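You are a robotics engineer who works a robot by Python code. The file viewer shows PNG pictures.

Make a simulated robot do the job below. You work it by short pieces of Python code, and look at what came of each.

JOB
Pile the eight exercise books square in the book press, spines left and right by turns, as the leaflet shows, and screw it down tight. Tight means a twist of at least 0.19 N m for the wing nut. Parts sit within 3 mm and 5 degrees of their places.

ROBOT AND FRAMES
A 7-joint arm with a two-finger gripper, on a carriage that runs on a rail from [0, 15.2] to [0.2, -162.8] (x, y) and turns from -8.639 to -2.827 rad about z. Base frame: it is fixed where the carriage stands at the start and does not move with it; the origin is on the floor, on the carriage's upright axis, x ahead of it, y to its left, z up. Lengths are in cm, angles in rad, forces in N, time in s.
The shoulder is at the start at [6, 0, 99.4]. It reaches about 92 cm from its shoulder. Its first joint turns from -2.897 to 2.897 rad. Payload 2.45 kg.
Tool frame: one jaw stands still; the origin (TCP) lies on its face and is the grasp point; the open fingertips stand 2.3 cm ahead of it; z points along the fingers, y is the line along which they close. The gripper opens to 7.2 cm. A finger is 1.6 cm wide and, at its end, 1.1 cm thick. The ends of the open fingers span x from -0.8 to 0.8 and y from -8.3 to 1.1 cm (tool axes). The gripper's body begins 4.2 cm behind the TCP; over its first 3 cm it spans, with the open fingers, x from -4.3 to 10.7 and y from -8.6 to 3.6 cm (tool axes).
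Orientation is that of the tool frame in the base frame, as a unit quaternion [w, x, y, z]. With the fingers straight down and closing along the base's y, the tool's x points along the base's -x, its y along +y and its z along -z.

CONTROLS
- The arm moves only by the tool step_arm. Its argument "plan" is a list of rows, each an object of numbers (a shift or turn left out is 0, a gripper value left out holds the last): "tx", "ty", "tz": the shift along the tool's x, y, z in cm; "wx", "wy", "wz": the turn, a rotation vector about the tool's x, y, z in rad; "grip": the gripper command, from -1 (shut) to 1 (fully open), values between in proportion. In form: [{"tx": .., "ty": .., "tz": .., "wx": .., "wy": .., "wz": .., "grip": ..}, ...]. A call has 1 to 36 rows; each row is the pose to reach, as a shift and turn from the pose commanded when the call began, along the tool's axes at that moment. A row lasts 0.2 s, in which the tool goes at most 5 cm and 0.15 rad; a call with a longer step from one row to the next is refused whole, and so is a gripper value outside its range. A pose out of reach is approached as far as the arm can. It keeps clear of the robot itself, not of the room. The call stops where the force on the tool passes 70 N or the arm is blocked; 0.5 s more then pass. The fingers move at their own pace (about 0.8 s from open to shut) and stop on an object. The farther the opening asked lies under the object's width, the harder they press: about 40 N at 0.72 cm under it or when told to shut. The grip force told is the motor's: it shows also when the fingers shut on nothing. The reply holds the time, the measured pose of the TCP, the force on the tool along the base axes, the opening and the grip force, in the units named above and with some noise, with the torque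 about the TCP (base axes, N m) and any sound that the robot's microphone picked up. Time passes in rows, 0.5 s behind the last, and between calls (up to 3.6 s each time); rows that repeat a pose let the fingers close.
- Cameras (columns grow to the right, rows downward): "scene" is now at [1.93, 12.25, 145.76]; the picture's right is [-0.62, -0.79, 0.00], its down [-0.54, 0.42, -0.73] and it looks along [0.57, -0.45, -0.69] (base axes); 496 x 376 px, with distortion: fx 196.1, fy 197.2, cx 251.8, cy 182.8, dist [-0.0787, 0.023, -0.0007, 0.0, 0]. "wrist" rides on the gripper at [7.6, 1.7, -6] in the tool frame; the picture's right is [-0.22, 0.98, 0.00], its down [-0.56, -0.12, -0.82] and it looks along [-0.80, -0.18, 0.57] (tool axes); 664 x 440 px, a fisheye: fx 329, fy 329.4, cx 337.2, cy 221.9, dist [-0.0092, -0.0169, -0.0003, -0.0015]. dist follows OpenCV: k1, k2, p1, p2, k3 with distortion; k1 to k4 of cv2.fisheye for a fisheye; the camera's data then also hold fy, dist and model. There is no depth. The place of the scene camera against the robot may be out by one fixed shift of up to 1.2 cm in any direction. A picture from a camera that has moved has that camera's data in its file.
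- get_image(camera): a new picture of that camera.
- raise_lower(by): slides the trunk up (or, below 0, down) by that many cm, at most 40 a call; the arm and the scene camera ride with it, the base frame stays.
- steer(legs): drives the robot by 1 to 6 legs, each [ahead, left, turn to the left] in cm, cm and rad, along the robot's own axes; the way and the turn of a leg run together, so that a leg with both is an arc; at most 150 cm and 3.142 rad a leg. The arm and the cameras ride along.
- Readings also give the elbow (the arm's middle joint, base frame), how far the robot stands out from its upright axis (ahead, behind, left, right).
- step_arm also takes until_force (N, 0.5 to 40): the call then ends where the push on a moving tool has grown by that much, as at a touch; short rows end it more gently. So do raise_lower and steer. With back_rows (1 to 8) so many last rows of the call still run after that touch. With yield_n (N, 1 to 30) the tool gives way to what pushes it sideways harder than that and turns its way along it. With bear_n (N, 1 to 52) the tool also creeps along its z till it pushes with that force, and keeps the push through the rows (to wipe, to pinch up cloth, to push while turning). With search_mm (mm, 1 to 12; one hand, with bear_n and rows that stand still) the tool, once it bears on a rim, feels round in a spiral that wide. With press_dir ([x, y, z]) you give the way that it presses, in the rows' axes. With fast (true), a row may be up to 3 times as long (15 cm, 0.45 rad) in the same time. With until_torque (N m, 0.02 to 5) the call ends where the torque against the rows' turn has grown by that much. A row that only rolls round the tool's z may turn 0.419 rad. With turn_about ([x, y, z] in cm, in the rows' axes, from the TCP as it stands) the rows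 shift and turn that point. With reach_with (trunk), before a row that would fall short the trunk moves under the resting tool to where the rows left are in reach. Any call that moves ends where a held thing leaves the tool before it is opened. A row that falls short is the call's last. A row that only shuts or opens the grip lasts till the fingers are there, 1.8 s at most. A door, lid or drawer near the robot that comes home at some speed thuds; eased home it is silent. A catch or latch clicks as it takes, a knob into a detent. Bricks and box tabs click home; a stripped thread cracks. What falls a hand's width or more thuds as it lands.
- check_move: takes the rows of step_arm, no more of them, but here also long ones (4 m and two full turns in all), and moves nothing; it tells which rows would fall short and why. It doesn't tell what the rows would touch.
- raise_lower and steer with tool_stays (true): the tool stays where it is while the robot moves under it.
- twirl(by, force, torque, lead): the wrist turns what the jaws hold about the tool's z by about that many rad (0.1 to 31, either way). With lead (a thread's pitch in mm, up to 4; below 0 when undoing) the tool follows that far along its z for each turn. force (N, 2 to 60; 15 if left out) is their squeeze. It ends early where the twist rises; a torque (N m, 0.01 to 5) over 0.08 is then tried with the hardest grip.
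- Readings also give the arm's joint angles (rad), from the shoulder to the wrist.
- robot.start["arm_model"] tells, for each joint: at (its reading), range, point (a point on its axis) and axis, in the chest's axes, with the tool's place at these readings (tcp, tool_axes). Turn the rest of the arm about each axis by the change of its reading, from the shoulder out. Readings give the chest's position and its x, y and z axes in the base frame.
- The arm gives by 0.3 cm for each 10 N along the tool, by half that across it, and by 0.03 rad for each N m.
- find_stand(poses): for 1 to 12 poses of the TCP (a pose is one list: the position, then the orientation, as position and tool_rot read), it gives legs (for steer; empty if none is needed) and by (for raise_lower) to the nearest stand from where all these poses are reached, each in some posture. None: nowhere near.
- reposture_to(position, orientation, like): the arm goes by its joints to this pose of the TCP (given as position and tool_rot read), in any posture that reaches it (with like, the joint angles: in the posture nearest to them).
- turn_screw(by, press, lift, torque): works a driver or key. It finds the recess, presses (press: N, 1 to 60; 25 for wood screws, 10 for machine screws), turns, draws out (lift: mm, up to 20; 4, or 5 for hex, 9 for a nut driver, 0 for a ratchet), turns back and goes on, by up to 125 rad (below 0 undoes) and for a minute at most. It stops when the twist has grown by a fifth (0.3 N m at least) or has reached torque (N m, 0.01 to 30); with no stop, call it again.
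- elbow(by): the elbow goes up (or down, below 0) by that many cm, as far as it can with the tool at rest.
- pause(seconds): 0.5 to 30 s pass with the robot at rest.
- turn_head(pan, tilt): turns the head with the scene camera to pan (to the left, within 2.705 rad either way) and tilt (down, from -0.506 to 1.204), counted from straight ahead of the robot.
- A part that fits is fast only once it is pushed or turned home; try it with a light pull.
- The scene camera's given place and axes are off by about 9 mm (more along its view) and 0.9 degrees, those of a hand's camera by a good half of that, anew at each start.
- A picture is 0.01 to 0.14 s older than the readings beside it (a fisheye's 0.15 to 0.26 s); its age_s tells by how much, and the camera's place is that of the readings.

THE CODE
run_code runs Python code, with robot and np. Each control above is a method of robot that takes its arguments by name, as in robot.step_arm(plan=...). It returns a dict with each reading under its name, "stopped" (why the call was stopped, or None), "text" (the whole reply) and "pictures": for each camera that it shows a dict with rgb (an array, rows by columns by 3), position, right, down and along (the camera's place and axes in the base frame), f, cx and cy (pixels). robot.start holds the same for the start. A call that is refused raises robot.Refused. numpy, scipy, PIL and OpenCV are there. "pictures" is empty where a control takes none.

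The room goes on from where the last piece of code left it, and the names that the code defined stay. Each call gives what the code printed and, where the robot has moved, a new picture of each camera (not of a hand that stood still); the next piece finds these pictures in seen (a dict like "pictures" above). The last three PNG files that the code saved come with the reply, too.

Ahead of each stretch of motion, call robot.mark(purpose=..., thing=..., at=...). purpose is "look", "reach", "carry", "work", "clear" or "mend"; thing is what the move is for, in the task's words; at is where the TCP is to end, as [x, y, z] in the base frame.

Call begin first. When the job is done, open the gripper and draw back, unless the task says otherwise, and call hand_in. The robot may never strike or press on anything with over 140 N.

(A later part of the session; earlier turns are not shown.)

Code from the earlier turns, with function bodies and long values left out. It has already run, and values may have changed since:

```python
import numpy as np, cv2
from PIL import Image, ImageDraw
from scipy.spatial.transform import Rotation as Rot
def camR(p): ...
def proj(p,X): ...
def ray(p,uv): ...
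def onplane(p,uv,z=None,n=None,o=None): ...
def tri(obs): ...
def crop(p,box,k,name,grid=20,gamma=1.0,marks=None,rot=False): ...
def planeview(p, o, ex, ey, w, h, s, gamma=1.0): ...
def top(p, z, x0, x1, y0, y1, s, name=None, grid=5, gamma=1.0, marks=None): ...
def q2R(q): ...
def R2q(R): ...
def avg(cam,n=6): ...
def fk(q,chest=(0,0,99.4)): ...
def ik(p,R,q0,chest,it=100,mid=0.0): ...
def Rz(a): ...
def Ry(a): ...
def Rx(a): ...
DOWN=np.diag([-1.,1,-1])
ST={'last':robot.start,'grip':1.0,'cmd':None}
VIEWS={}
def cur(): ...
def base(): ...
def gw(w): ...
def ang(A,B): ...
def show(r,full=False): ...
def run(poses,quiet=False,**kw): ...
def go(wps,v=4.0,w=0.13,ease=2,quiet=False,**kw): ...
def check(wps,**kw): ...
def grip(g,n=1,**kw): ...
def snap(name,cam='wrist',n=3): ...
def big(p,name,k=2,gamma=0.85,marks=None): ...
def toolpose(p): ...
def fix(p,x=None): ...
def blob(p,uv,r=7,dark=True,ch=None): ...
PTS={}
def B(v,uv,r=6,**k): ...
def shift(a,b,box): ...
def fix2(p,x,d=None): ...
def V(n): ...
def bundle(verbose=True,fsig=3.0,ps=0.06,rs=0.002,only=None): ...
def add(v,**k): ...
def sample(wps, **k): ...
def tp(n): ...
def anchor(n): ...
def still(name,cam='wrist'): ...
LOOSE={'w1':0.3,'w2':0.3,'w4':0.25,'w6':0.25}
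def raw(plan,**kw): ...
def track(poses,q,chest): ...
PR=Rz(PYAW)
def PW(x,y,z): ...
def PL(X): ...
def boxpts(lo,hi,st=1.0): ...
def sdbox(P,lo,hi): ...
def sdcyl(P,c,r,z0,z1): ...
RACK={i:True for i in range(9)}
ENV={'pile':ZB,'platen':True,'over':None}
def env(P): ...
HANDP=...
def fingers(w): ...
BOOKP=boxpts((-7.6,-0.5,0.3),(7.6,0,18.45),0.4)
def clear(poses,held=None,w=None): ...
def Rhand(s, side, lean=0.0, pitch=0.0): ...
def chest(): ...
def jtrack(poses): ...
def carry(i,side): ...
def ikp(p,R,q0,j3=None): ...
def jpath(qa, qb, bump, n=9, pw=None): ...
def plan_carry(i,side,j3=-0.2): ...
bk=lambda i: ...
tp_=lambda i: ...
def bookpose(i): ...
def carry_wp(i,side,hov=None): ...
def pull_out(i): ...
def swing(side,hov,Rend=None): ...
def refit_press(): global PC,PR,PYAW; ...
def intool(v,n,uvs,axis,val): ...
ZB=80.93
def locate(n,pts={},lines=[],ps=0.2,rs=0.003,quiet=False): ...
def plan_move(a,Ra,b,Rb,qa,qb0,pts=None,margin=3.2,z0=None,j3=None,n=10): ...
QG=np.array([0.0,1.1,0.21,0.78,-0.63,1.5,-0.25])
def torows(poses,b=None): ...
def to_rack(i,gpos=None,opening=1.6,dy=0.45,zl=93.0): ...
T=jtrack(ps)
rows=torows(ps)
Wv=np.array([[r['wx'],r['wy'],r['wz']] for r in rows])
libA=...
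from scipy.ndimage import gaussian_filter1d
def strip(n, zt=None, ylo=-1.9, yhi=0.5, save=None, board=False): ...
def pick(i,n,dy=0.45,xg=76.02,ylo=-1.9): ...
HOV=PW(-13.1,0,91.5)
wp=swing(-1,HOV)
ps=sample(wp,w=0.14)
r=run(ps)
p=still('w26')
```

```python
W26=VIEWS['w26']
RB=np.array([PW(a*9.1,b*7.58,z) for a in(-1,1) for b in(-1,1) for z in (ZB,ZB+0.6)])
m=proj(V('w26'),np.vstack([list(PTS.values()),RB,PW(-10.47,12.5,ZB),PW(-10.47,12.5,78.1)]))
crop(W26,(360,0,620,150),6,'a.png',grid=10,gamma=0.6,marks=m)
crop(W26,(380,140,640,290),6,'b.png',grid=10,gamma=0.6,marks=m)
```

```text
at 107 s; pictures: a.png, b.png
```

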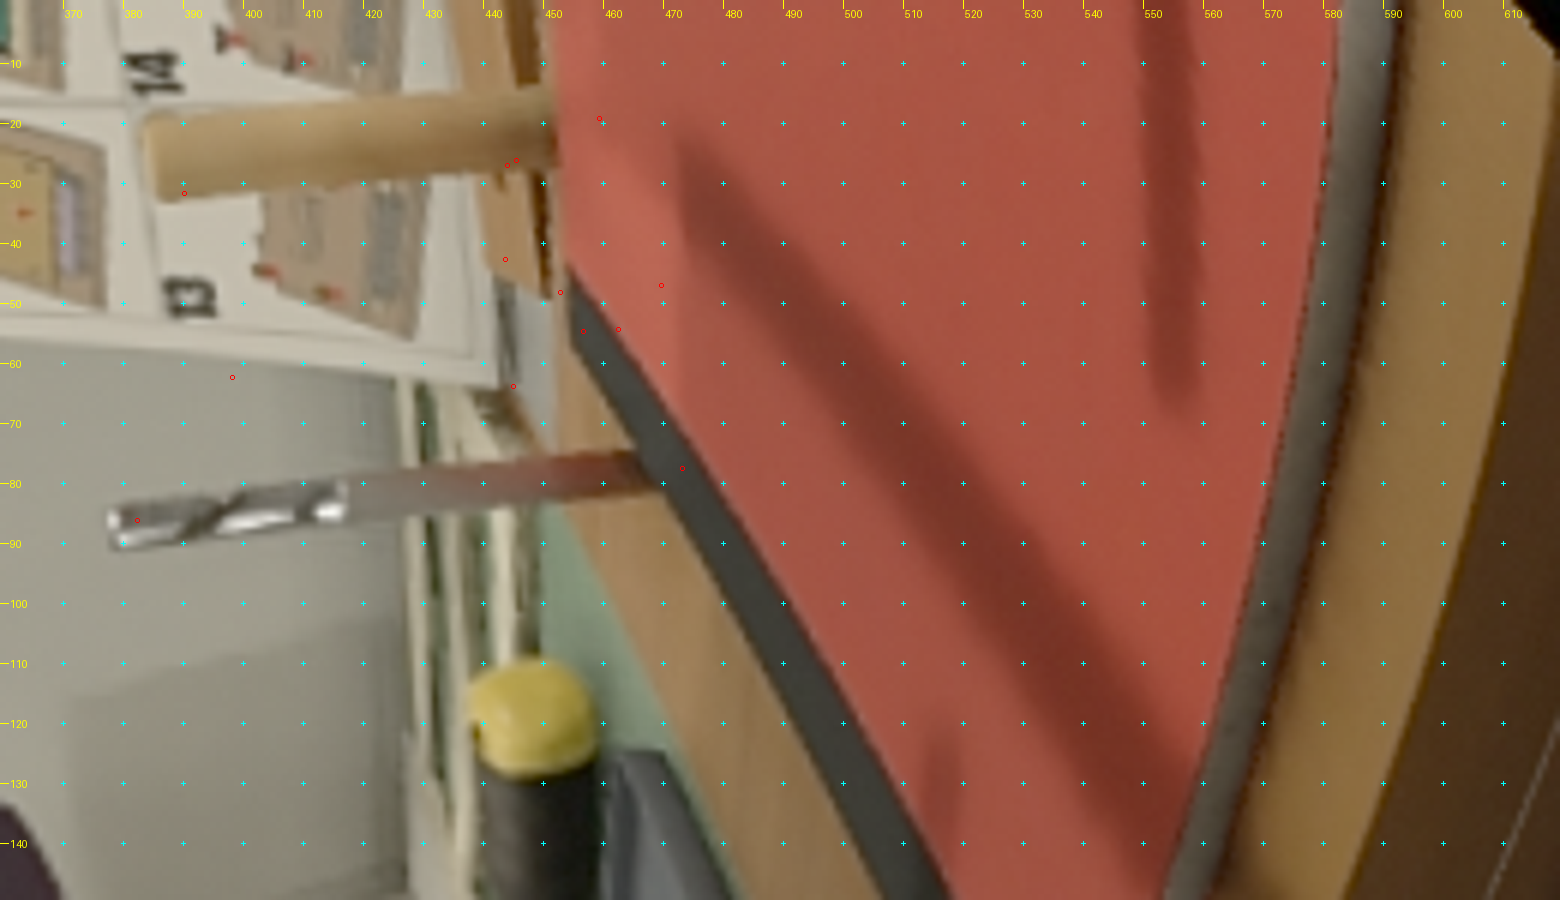

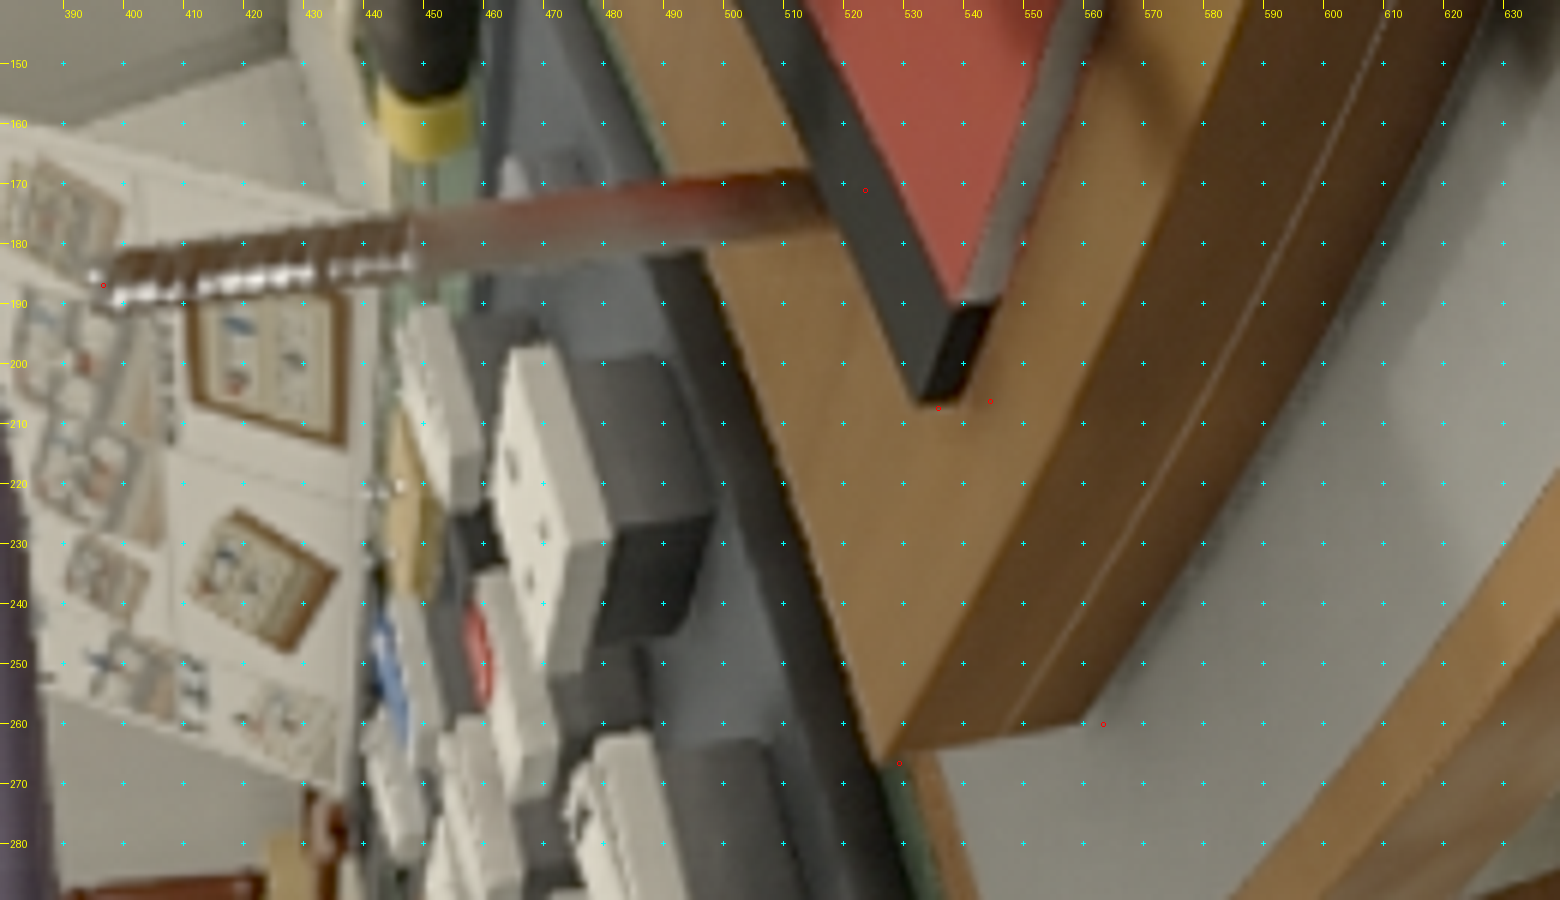

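```python
add('w26',top_BL=(377.8,87.6),top_FL=(394.2,187.3),base_FL=(526.3,265.8),base_FLb=(560.3,259.3),leaf_BL=(442.3,64.3),pLt=(383.3,26))
add('w0',base_FL=(607.7,114.3),base_FLb=(599,103))
add('w14',pLt=(472.7,38.7),pRt=(313.3,58.7),top_BR=(205.3,17.2),base_BR=(221.3,65),base_BL=(540,28.7))
add('w15',pLt=(490.3,39.7),pRt=(333.3,56.2),top_BR=(226.7,11.3),base_BR=(233,61.5),base_BL=(549.7,30.7))
add('w24',base_FR=(337.3,312.5),base_FRb=(295,309),top_FR=(474.5,221),top_BR=(459.7,101.5),bd_h1=(459.5,208),bd_h2=(406.7,207.2),pRt=(434.7,36.5))
LOOSE['w26']=0.15; LOOSE['w24']=0.15
bundle(only=['stud','top','base','hole','pL','pR'],rs=0.003,ps=0.1); refit_press()
v=V('w26'); ZB=np.mean([PTS[k][2] for k in ['stud_FL','stud_FR','stud_BL','stud_BR']])
t,R=tp('w26'); print('tool in press',PL(t),PR.T@R)
print('red top',PL(onplane(v,np.array([(532.3,207),(454.7,56.5),(538,190),(582,5)]),ZB+0.6)))
print('far side',intool(v,'w26',[(354.3,92),(355.7,110),(356.7,130)],0,-7.6)); strip('w26',0.35); strip('w20',0.4)
```

```text
HE [ 0.085  0.005 -0.075] [ 0.301 -0.612  0.174] sd [0.072 0.063 0.08 ] [0.085 0.075 0.091]
scene [-0.481  0.019  2.736] [-0.367 -0.225  1.123]
fing [[-2.2, -0.6], [-0.5, -1.0], [0.8, 0.5]]
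   s0 [-0.    0.    0.02] [-0.9  0.2  0.5] rms 0.93 6
   w0 [ 0.05  0.01 -0.08] [ 0.2 -1.9 -0.7] rms 0.26 35
   w1 [-0.07 -0.23  0.1 ] [0.5 3.3 0.7] rms 0.27 46
   w11 [ 0.06  0.04 -0.04] [ 1.2 -0.9 -0.9] rms 0.18 18
   w14 [-0.    0.06 -0.07] [-2.4 -0.  -1. ] rms 0.14 10
   w15 [-0.02  0.07  0.06] [-1.2 -2.6 -0.3] rms 0.18 24
   w16 [-0.02 -0.02 -0.01] [-0.3  0.8  0.7] rms 0.2 21
   w17 [ 0.1  -0.14  0.05] [0.5 0.3 0.1] rms 0.13 10
   w2 [-0.04  0.05  0.07] [-0.   1.5 -1. ] rms 0.25 36
   w20 [-0.    0.01 -0.04] [-1.6  0.3  1. ] rms 0.28 11
   w24 [ 0.05 -0.04  0.05] [-1.9 -0.  -1.2] rms 0.27 7
   w26 [-0.08 -0.   -0.08] [-0.2  1.8  0.3] rms 0.07 6
   w3 [-0.11  0.01  0.05] [-1.7  0.2 -2.2] rms 0.26 11
   w5 [ 0.03 -0.   -0.07] [ 1.6 -0.4  3.1] rms 0.16 6
   w6 [ 0.05  0.04 -0.19] [-0.   0.2  0.2] rms 0.1 2
   w7c [-0.01 -0.03  0.07] [ 0.1 -0.7 -0.8] rms 0.19 18
   w9 [ 0.   -0.08  0.11] [ 0.3 -0.2  1. ] rms 0.21 4
holeL       [ 52.85 -12.52  81.02] [0.08 0.07 0.09] {}
holeR       [ 52.55 -20.86  81.02] [0.08 0.07 0.09] {}
base_BR     [ 54.28 -29.19  81.01] [0.08 0.08 0.09] {}
stud_FL     [37.33 -7.87 81.03] [0.09 0.08 0.09] {}
stud_FR     [ 36.71 -24.33  81.02] [0.08 0.08 0.09] {}
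stud_BL     [48.93 -8.19 81.02] [0.1  0.09 0.09] {}
stud_BR     [ 48.29 -24.74  81.02] [0.08 0.07 0.09] {}
top_FL      [37.38 -7.75 89.39] [0.1 0.1 0.1] {}
top_FR      [ 36.69 -24.35  89.36] [0.08 0.07 0.09] {}
top_BR      [ 48.29 -24.78  89.34] [0.08 0.07 0.08] {'w0': [0.3, 0.9]}
top_BL      [48.87 -8.3  89.36] [0.09 0.08 0.1 ] {'w1': [0.9, 1.0]}
base_BL     [55.15 -4.36 81.09] [0.11 0.1  0.16] {}
base_FR     [ 31.92 -28.42  81.05] [0.09 0.09 0.09] {}
base_FRb    [ 31.87 -28.4   78.15] [0.09 0.09 0.09] {}
base_FL     [32.78 -3.52 80.92] [0.17 0.28 0.19] {}
base_FLb    [32.91 -3.27 77.96] [0.2  0.34 0.26] {}
pLt         [ 52.81 -12.62  87.83] [0.09 0.08 0.1 ] {}
pRt         [ 52.78 -21.04  87.68] [0.08 0.07 0.09] {}
press [ 42.816 -16.282  81.023] -2.060470452822955 11.601028156995962 16.520530102532355 holes [ 9.892  4.125 81.023] [ 9.895 -4.225 81.021] FR [-10.449 -12.522  81.049]
tool in press [-13.014   0.168  91.422] [[-0.008  0.002  1.   ]
 [-1.     0.006 -0.008]
 [-0.006 -1.     0.002]]
red top [[-9.25   7.296 81.623]
 [ 8.549  7.397 81.623]
 [-9.164  5.897 81.623]
 [-9.111 -4.362 81.623]]
far side [[-7.6    0.103 17.689]
 [-7.6    0.095 15.045]
 [-7.6    0.052 12.552]]
w26 zt 0.35 left/right [[-0.01, -0.49], [-0.55, -0.95]] tape x 6.11
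w20 zt 0.40 left/right [[-0.03, -0.53], [-0.03, -0.51]] tape x 6.05
at 107 s; pictures: none, as the robot has not moved
```

```python
ZT=np.mean([PTS[k][2] for k in ['tape1','tape2','bk5']]); XT=np.mean([PTS[k][0] for k in ['tape1','tape2','tape3','tape4']]); XB=np.mean([PTS[k][0] for k in ['bk5','bk6','bk7']]); print(ZT,XT,XB,[PTS['tape%d'%i][1] for i in (1,2,3,4)],PTS['bb3'])
ZB=80.95
def lay(n,side,z,xt,xp=-13.1):
    # z: the TCP's height when the book lies on the pile
    anchor(n); H=Rhand(1,side); y=-side*(xt-6.05)
    r=go([(PW(xp,y,90.6+(0.3 if side>0 else -0.3)),H,None,0.8),(PW(xp,y,z+0.6),H,None,0.5),(PW(xp,y,z-0.45),H,None,0.2)],until_force=3.3,ease=1,quiet=True) if False else None
    ps=sample([(PW(xp,y,90.6+(0.3 if side>0 else -0.3)),H,None,0.8),(PW(xp,y,z+0.6),H,None,0.5),(PW(xp,y,z-0.45),H,None,0.2)],ease=1)
    r=robot.step_arm(plan=torows(ps),until_force=3.3); ST['last']=r; ST['cmd']=None
    print('laid at',PL(r['position']),'F',r['wrist_force'],r['stopped'])
    return r
r=lay('w26',-1,ZB+0.6,6.11)
p=still('w27'); print(PL(toolpose(p)[0])); big(p,'a.png',gamma=0.6,marks=proj(V('w27'),list(PTS.values())))
```

```text
97.03791942347699 69.92475432624033 83.64203838455309 [np.float64(-47.47742273518517), np.float64(-50.496311605817034), np.float64(-53.50111531341208), np.float64(-56.475910599104985)] [ 68.456 -53.334  78.921]
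laid at [-13.124  -0.01   81.64 ] F [0.5, 0.2, 0.7] stopped in row 24: the force on the tool changed by as much as was asked; the commanded pose now lies on the row's line, as far along as the tool got
[-12.877   0.123  81.684]
at 112 s; pictures: scene, wrist, a.png
```

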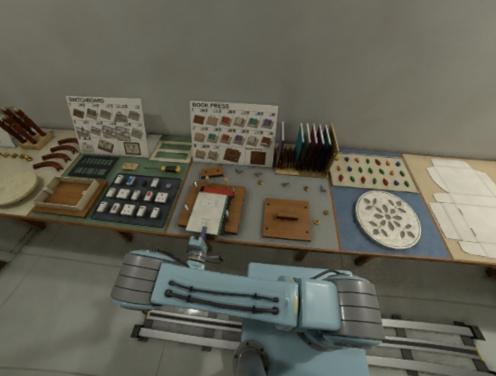

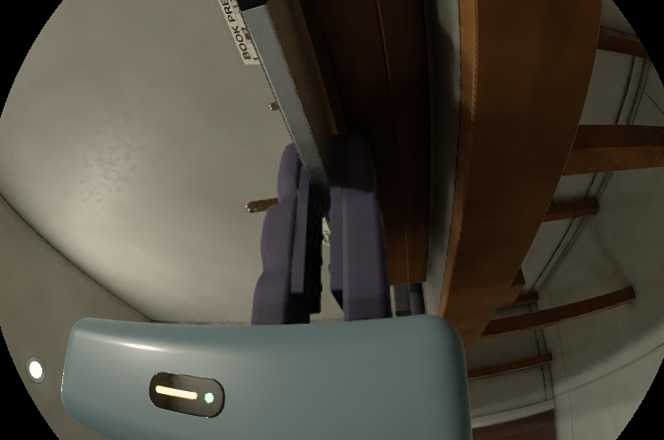

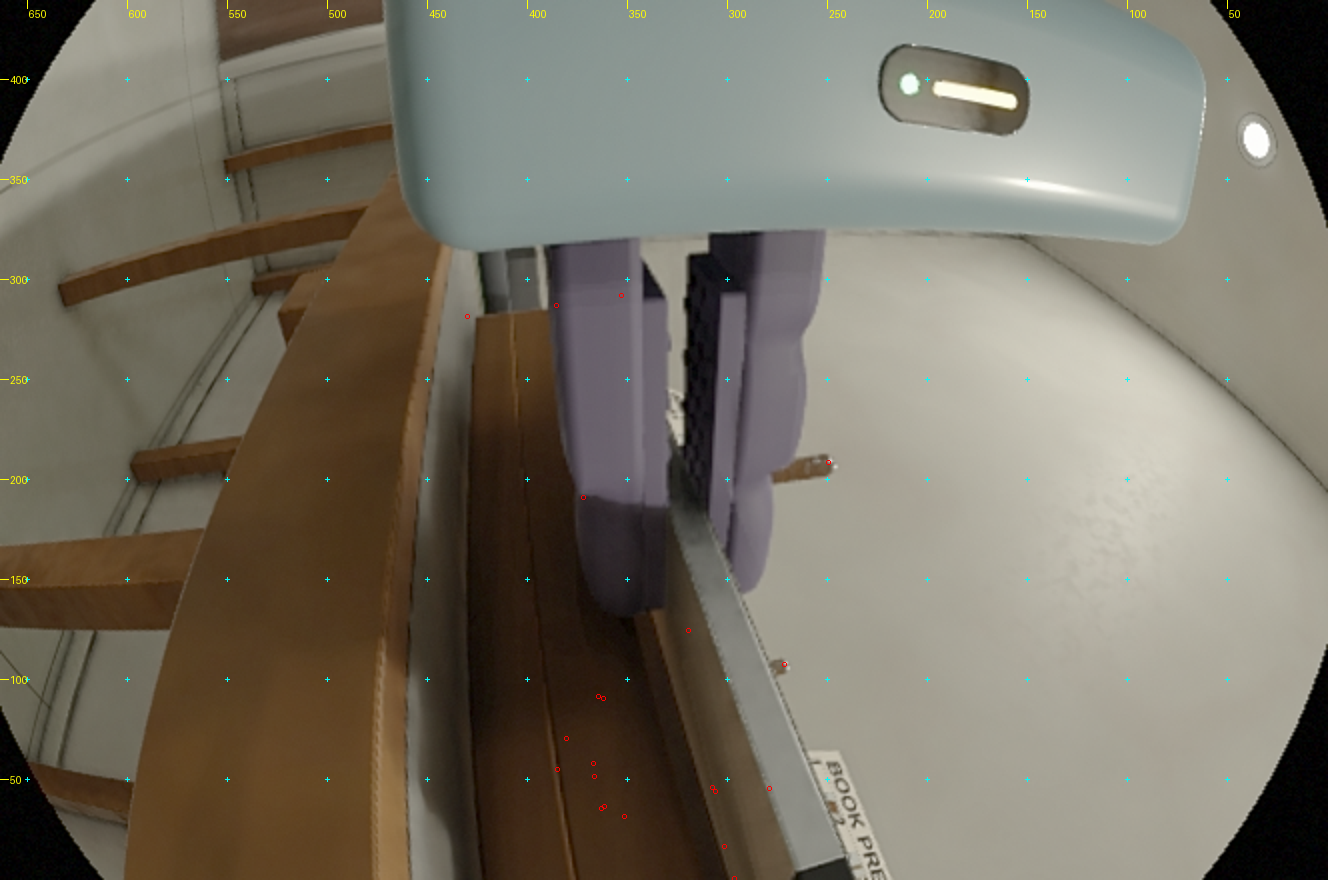

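```python
def release_push(side,name,thing,z,up=0.25,xp=-13.1,y=0.0,w=1.4):
    # z: the TCP's height at the touch
    H=Rhand(1,side); b,Rb=cur(); L=PL(b)
    ST['cmd']=(PW(L[0]+0.1,L[1],z),Rb); b=ST['cmd'][0]
    s=0.3*side; zp=z+up+(0.6 if side<0 else w)
    robot.mark(purpose='clear',thing=thing,at=PW(xp-2.7,y,zp).tolist())
    r=run([(b,Rb,gw(w))],quiet=True)
    r=go([(PW(xp-0.1,y,z+s),H,None,0.4),(PW(xp-2.9,y,z+s),H,None,1.2),(PW(xp-2.7,y,zp),H,None,1.0)],ease=1)
    robot.mark(purpose='work',thing=thing,at=PW(-11.4,y,zp).tolist())
    ps=sample([(PW(-12.2,y,zp),H,None,0.5),(PW(-10.8,y,zp),H,None,0.25)],ease=1)
    r=robot.step_arm(plan=torows(ps),until_force=3.5); ST['last']=r; ST['cmd']=None
    print('pushed to',PL(r['position']),'F',r['wrist_force'],r['stopped'])
    p=still(name); print(PL(toolpose(p)[0]))
    s=snap('s'+name,'scene'); crop(s,(160,160,270,250),8,'b.png',grid=20,gamma=0.8)
    return p
p=release_push(-1,'w28','first white exercise book',81.65,up=0.3)
crop(p,(200,0,500,330),4,'a.png',grid=10,gamma=0.5,marks=proj(V('w28'),np.array([PW(-9.1,b,z) for b in(-4,0,4,7.58) for z in (81.02,81.62,82.22)])))
```

```text
t 114.5 p [26.67, -15.72, 82.64] q [-0.492, 0.491, -0.508, 0.509] F [0.0, 0.4, 0.2] T [-0.02, 0.02, 0.01] w 1.38 gf 0.1 J [-1.61  1.34 -0.12  1.9  -2.07  1.74  1.12]
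  >> joints allow a turn about the tool's z of: [2.443, -2.618]
pushed to [-11.4    -0.088  82.5  ] F [-0.8, 0.4, 0.6] stopped in row 13: the force on the tool changed by as much as was asked; the commanded pose now lies on the row's line, as far along as the tool got
[-11.339  -0.123  82.546]
at 118 s; pictures: scene, wrist, b.png, a.png
```

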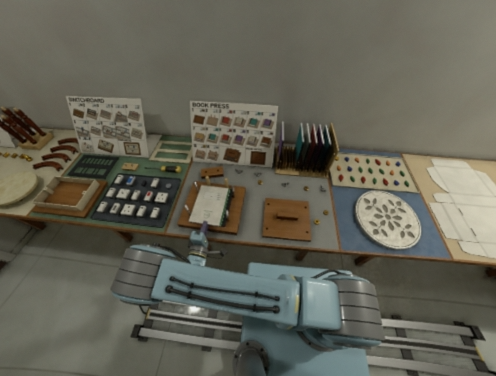

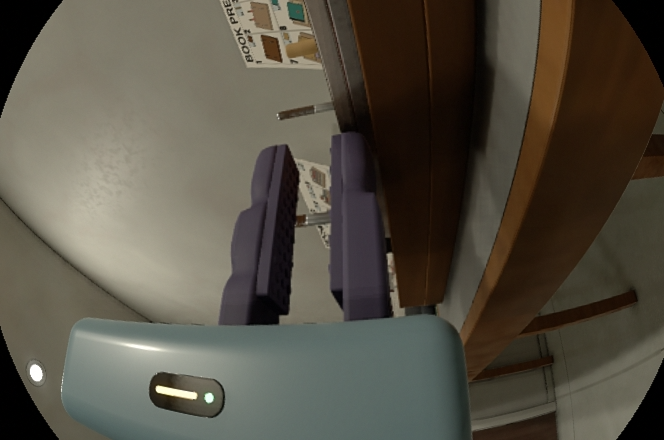

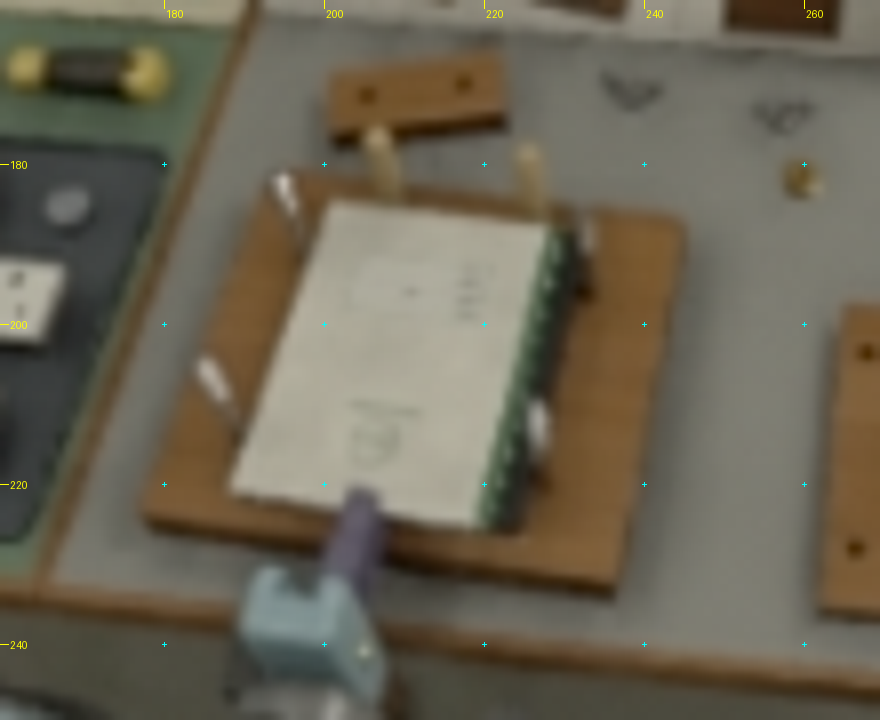

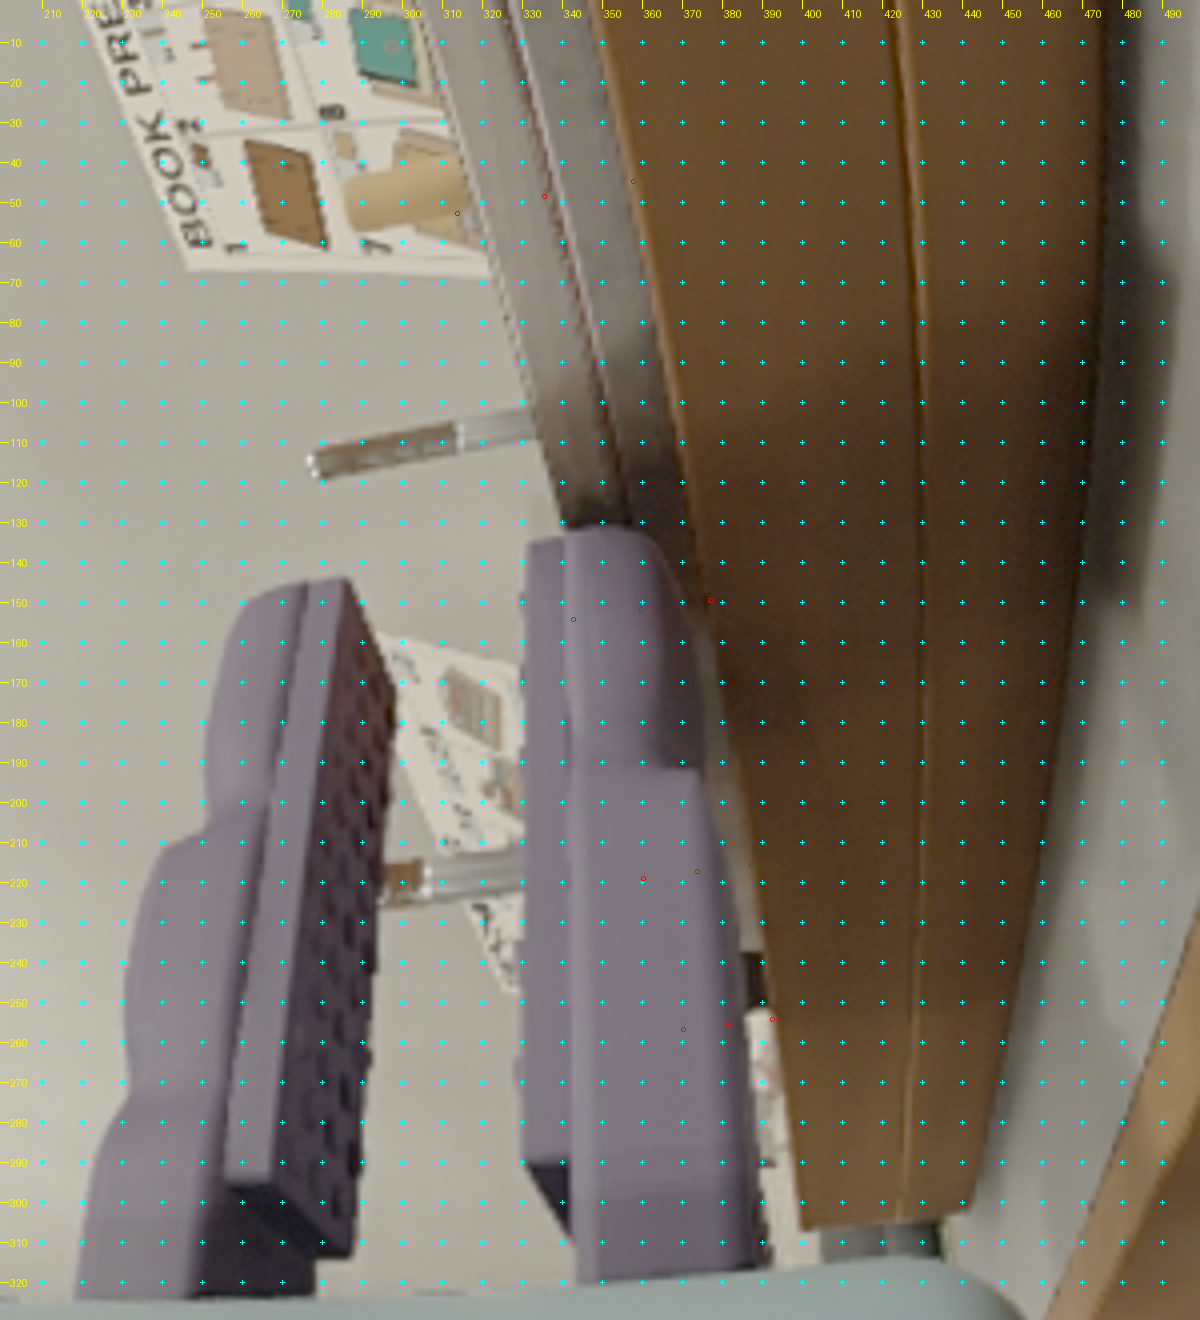

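```python
src=open('libA.py').read().replace('96.87','96.97'); exec(src); open('libA.py','w').write(src)
def bookpose(i): return np.array([76.02,-44.20-3.005*i,97.17])
def pick(i,n,dy=0.45,xg=76.02):
    t,R=anchor(n); v=V(n); zt=(96.97-t[2])/R[2,2]
    s=50; a=planeview(v,t+R@[3.0,0.6,zt],-R[:,1],-R[:,0],2.5,1.5,s).astype(float).min(2).mean(0); ys=0.6-(np.arange(len(a))+.5)/s
    d=gaussian_filter1d(a,1.5,order=1); w=26; sc=[d[k]-d[k+w-4:k+w+5].min() for k in range(len(d)-w-5)]; yl=ys[int(np.argmax(sc))]+0.02
    yw=(t+R@[2.2,yl,zt])[1]; print('left face at',yw,'model',bookpose(i)[1]); assert abs(yw-bookpose(i)[1])<0.5
    g=np.array([xg,yw,97.17])
    r=go([(g+[0,dy,3.0],DOWN,None,1.3),(g+[0,dy,0],DOWN,None,1.2)],ease=1.5)
    p=still(n+'b'); y,xt=strip(n+'b'); t,R=anchor(n+'b')
    assert -1.0<y<-0.03 and 5.5<xt<6.5
    e=t+R@[xt-6.07,y-0.01,0]; e[2]=97.17
    r=run([(e,DOWN,None),(e,DOWN,-1.0),(e,DOWN,-1.0),(e,DOWN,-1.0)])
    p=snap(n+'c'); y,xt=strip(n+'c')
    return r,xt
def safe(ps,held=None,w=None,ok=()):
    res={}
    for j,(p,R,g) in enumerate(ps):
        parts={'hand':HANDP,'fing':fingers(w if w is not None else (g+1)*3.6)}
        if held is not None: parts['held']=held
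        for n,Q in parts.items():
            for k,d in env(p+Q@R.T).items():
                m=d.min()
                if m<res.get((n,k),(2.0,))[0] and 1<j: res[(n,k)]=(round(float(m),2),j)
    print(len(ps),'rows; clearances',res)
    for k,(m,j) in res.items(): assert m>1.0 or k in ok,(k,m,j)
def fetch(i,side,name,thing,zpile):
    ENV['pile']=zpile; ST['cmd']=None
    robot.mark(purpose='reach',thing=thing,at=bookpose(i).tolist())
    wp,dn=to_rack(i,zl=96); ps=sample(wp,w=0.145); safe(ps)
    rr=robot.check_move(plan=torows(ps[:36])); assert 'every row' in rr['text'],rr['text']
    r=run(ps); p=still(name)
    r,xt=pick(i,name); assert r['gripper_width']>0.45
    RACK[i]=False
    z=zpile+(0.6 if side>0 else 0)
    robot.mark(purpose='carry',thing=thing,at=PW(-13.1,0,z).tolist())
    r=pull_out(i); assert r['gripper_width']>0.45 and not r['stopped']
    hov=PW(-13.1,0,91.5+(0.6 if side>0 else 0))
    wp=swing(side,hov); ps=sample(wp,w=0.145); safe(ps,BOOKP,0.6)
    rr=robot.check_move(plan=torows(ps[:36])); assert 'every row' in rr['text'],rr['text']
    r=run(ps); assert r['gripper_width']>0.45 and not r['stopped']
    p=still(name+'h'); y,xt2=strip(name+'h',0.3); print('tape',xt,xt2,'hover',PL(tp(name+'h')[0]),(PR.T@tp(name+'h')[1])[:,2])
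    big(p,'c.png',gamma=0.7,marks=proj(V(name+'h'),list(PTS.values())))
    assert abs(xt-xt2)<0.15
    return xt2,z
xt,z=fetch(3,1,'w29','first teal exercise book',82.22)
r=lay('w29h',1,z,xt); zz=r['position'][2]; assert abs(zz-z)<0.3
p=release_push(1,'w30','first teal exercise book',zz,up=0.2)
crop(p,(150,0,450,330),4,'a.png',grid=10,gamma=0.5)
```

```text
22 rows; clearances {}
t 123.2 p [74.97, -52.73, 102.2] q [0.001, -0.002, 1.0, 0.001] F [-0.4, -0.7, 0.0] T [0.0, -0.04, 0.01] w 1.6 gf 0.0 J [ 0.06  1.05  0.28  0.84 -0.7   1.52 -0.28]
  >> joints allow a turn about the tool's z of: [4.538, -2.793]
left face at -53.013636194940325 model -53.215
t 125.3 p [75.94, -52.72, 97.37] q [-0.001, 0.003, 1.0, 0.001] F [0.0, 0.3, -0.5] T [0.03, 0.0, 0.0] w 1.6 gf 0.0 J [ 0.05  1.14  0.27  0.8  -0.68  1.45 -0.25]
  >> joints allow a turn about the tool's z of: [3.84, -2.793]
w29b zt 0.33 left/right [[-0.45, -0.95], [-0.43, -0.95]] tape x 6.11
t 127.0 p [76.01, -53.13, 97.22] q [0.004, -0.001, 1.0, -0.002] F [-0.3, -0.2, 1.0] T [-0.05, -0.08, -0.01] w 0.54 gf 39.1 J [ 0.05  1.13  0.27  0.82 -0.68  1.43 -0.24]
  >> mean force: [0.47, -0.48, 0.39]
  >> joints allow a turn about the tool's z of: [4.014, -2.793]
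w29c zt 0.38 left/right [[0.01, -0.53], [0.01, -0.53]] tape x 6.09
t 129.7 p [58.59, -52.97, 103.38] q [0.002, 0.001, 1.0, -0.001] F [0.1, 0.1, -0.4] T [0.0, -0.03, -0.01] w 0.54 gf 38.1 J [ 0.19  0.63  0.37  1.72 -0.55  0.99  0.04]
  >> joints allow a turn about the tool's z of: [5.236, -3.316]
32 rows; clearances {}
t 136.4 p [29.85, -15.73, 91.72] q [0.51, 0.506, 0.49, 0.493] F [-0.1, 0.9, -1.2] T [-0.02, 0.08, 0.02] w 0.54 gf 38.4 J [-1.48  1.11 -0.05  2.04 -2.24  1.86 -2.15]
  >> joints allow a turn about the tool's z of: [5.585, -1.047]
w29h zt 0.30 left/right [[0.03, -0.47], [-0.57, -0.97]] tape x 6.11
tape 6.090000000000001 6.11 hover [-12.961   0.165  91.693] [1.    0.006 0.006]
laid at [-13.089  -0.159  82.61 ] F [-0.5, -0.3, 0.8] stopped in row 23: the force on the tool changed by as much as was asked; the commanded pose now lies on the row's line, as far along as the tool got
t 144.5 p [26.84, -15.67, 84.36] q [0.508, 0.509, 0.493, 0.49] F [0.9, -1.3, 0.4] T [-0.02, 0.03, -0.03] w 1.41 gf 0.0 J [-1.52  1.29 -0.02  1.94 -2.19  1.88 -2.09]
  >> joints allow a turn about the tool's z of: [5.585, -1.047]
pushed to [-11.502  -0.031  84.25 ] F [0.0, -0.1, 0.6] stopped in row 14: the force on the tool changed by as much as was asked; the commanded pose now lies on the row's line, as far along as the tool got
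[-11.408   0.042  84.304]
at 148 s; pictures: scene, wrist, c.png, b.png, a.png
```

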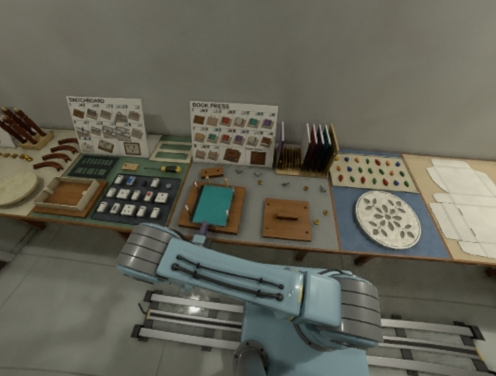

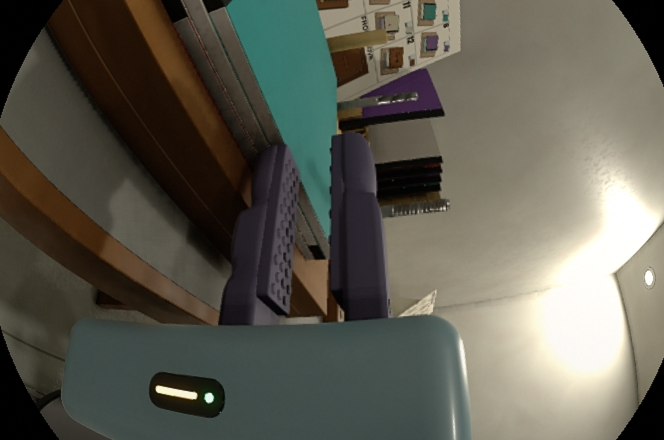

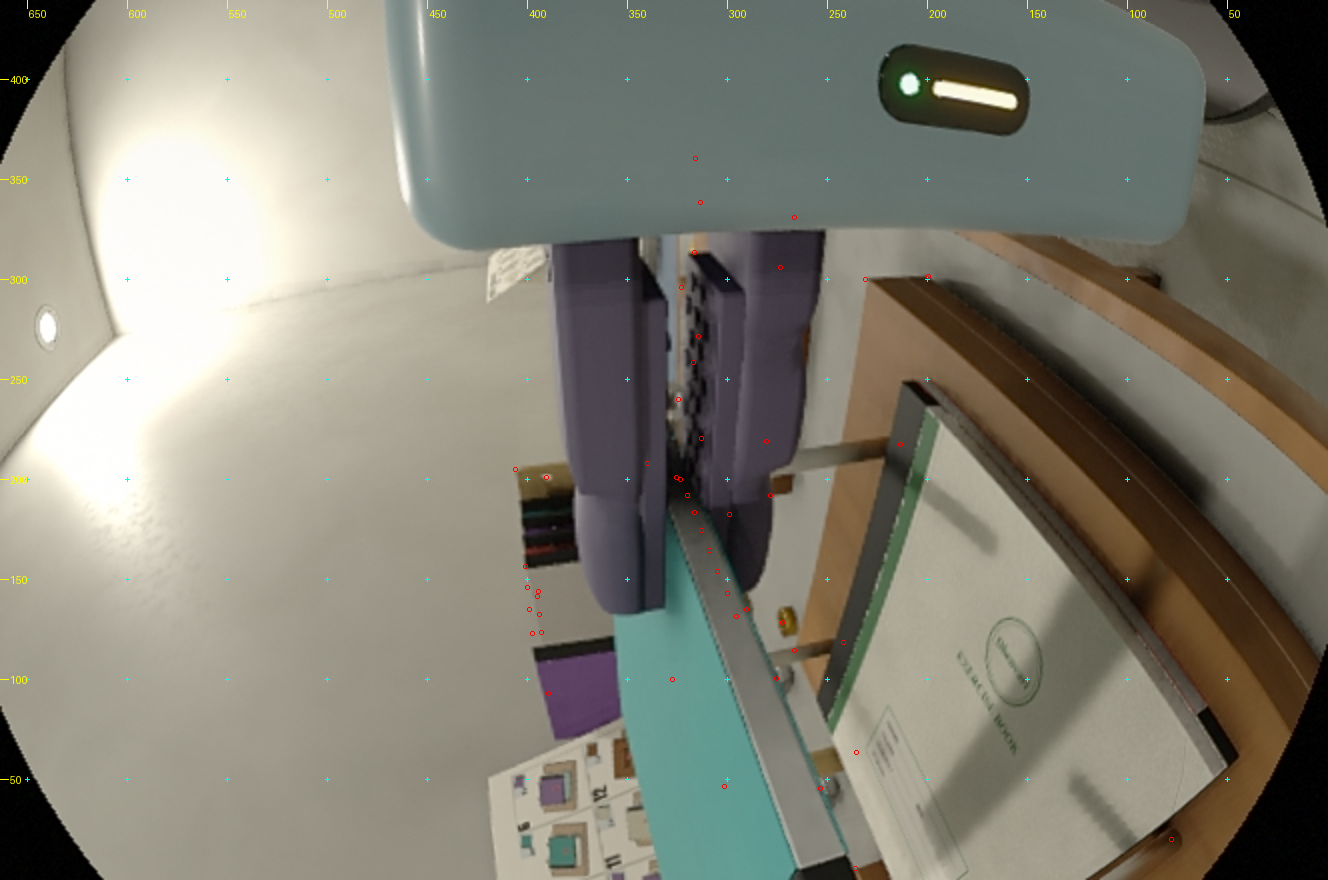

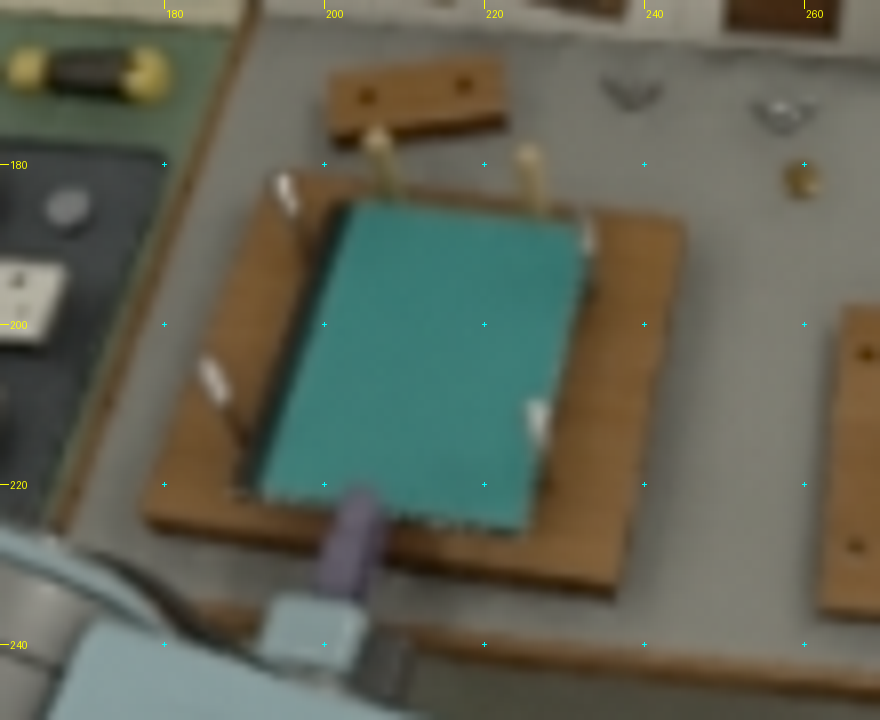

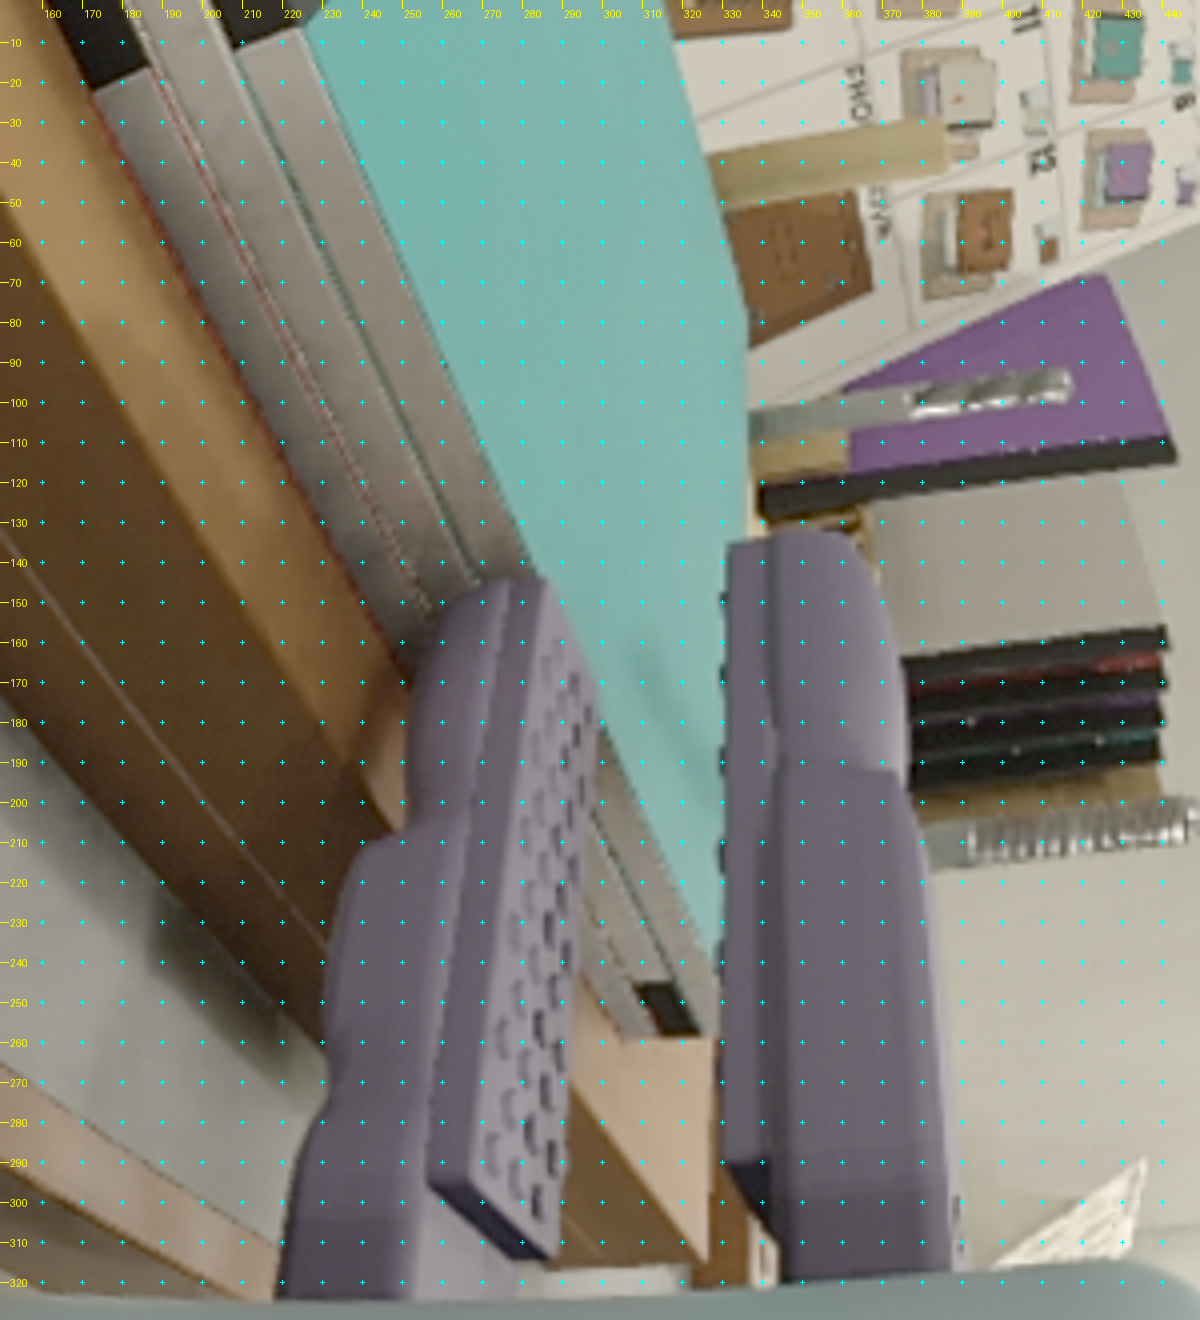

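```python
nx=PR[:,0]
locate('w30',{'base_FR':(326.3,315.3),'top_FR':(449.7,205),'top_BR':(417.7,95.3),'pRt':(386.3,35.5)},[(PW(-10.45,-12,81.02),PW(-10.45,12,81.02),[(152,50),(200,132),(247,206),(293,271)])])
v=V('w30')
print(PL(onplane(v,np.array([(172.5,22.3),(187,16),(207.5,11.8),(224.7,5.7),(305.3,259),(315,258.7),(324.5,258.3),(308,246),(317,245)]),n=nx,o=PW(-9.1,0,0))))
P=VIEWS['w29h']; crop(P,(30,0,270,310),4.5,'a.png',grid=10,gamma=0.6,marks=proj(V('w29h'),np.array([PW(a*9.1,b*7.58,z) for a in(-1,1) for b in(-1,1) for z in (81.02,81.6,82.18)]+[PTS['stud_FL'],PTS['base_FR']])))
```

```text
w30 shift [ 0.19 -0.22 -0.12] [-1.6  5.5  2.3] res [[0.4, 0.4, -0.6, 0.2, -0.4, -0.4, 0.0, -0.1], [0.2, 0.1, -0.6, -0.1]] tool in press [-11.204  -0.16   84.167]
[[-9.1    5.95  81.088]
 [-9.1    5.945 81.569]
 [-9.1    5.828 82.16 ]
 [-9.1    5.818 82.663]
 [-9.1   -7.086 81.15 ]
 [-9.1   -7.147 81.665]
 [-9.1   -7.198 82.166]
 [-9.1   -5.81  81.667]
 [-9.1   -5.801 82.128]]
at 148 s; pictures: a.png
```

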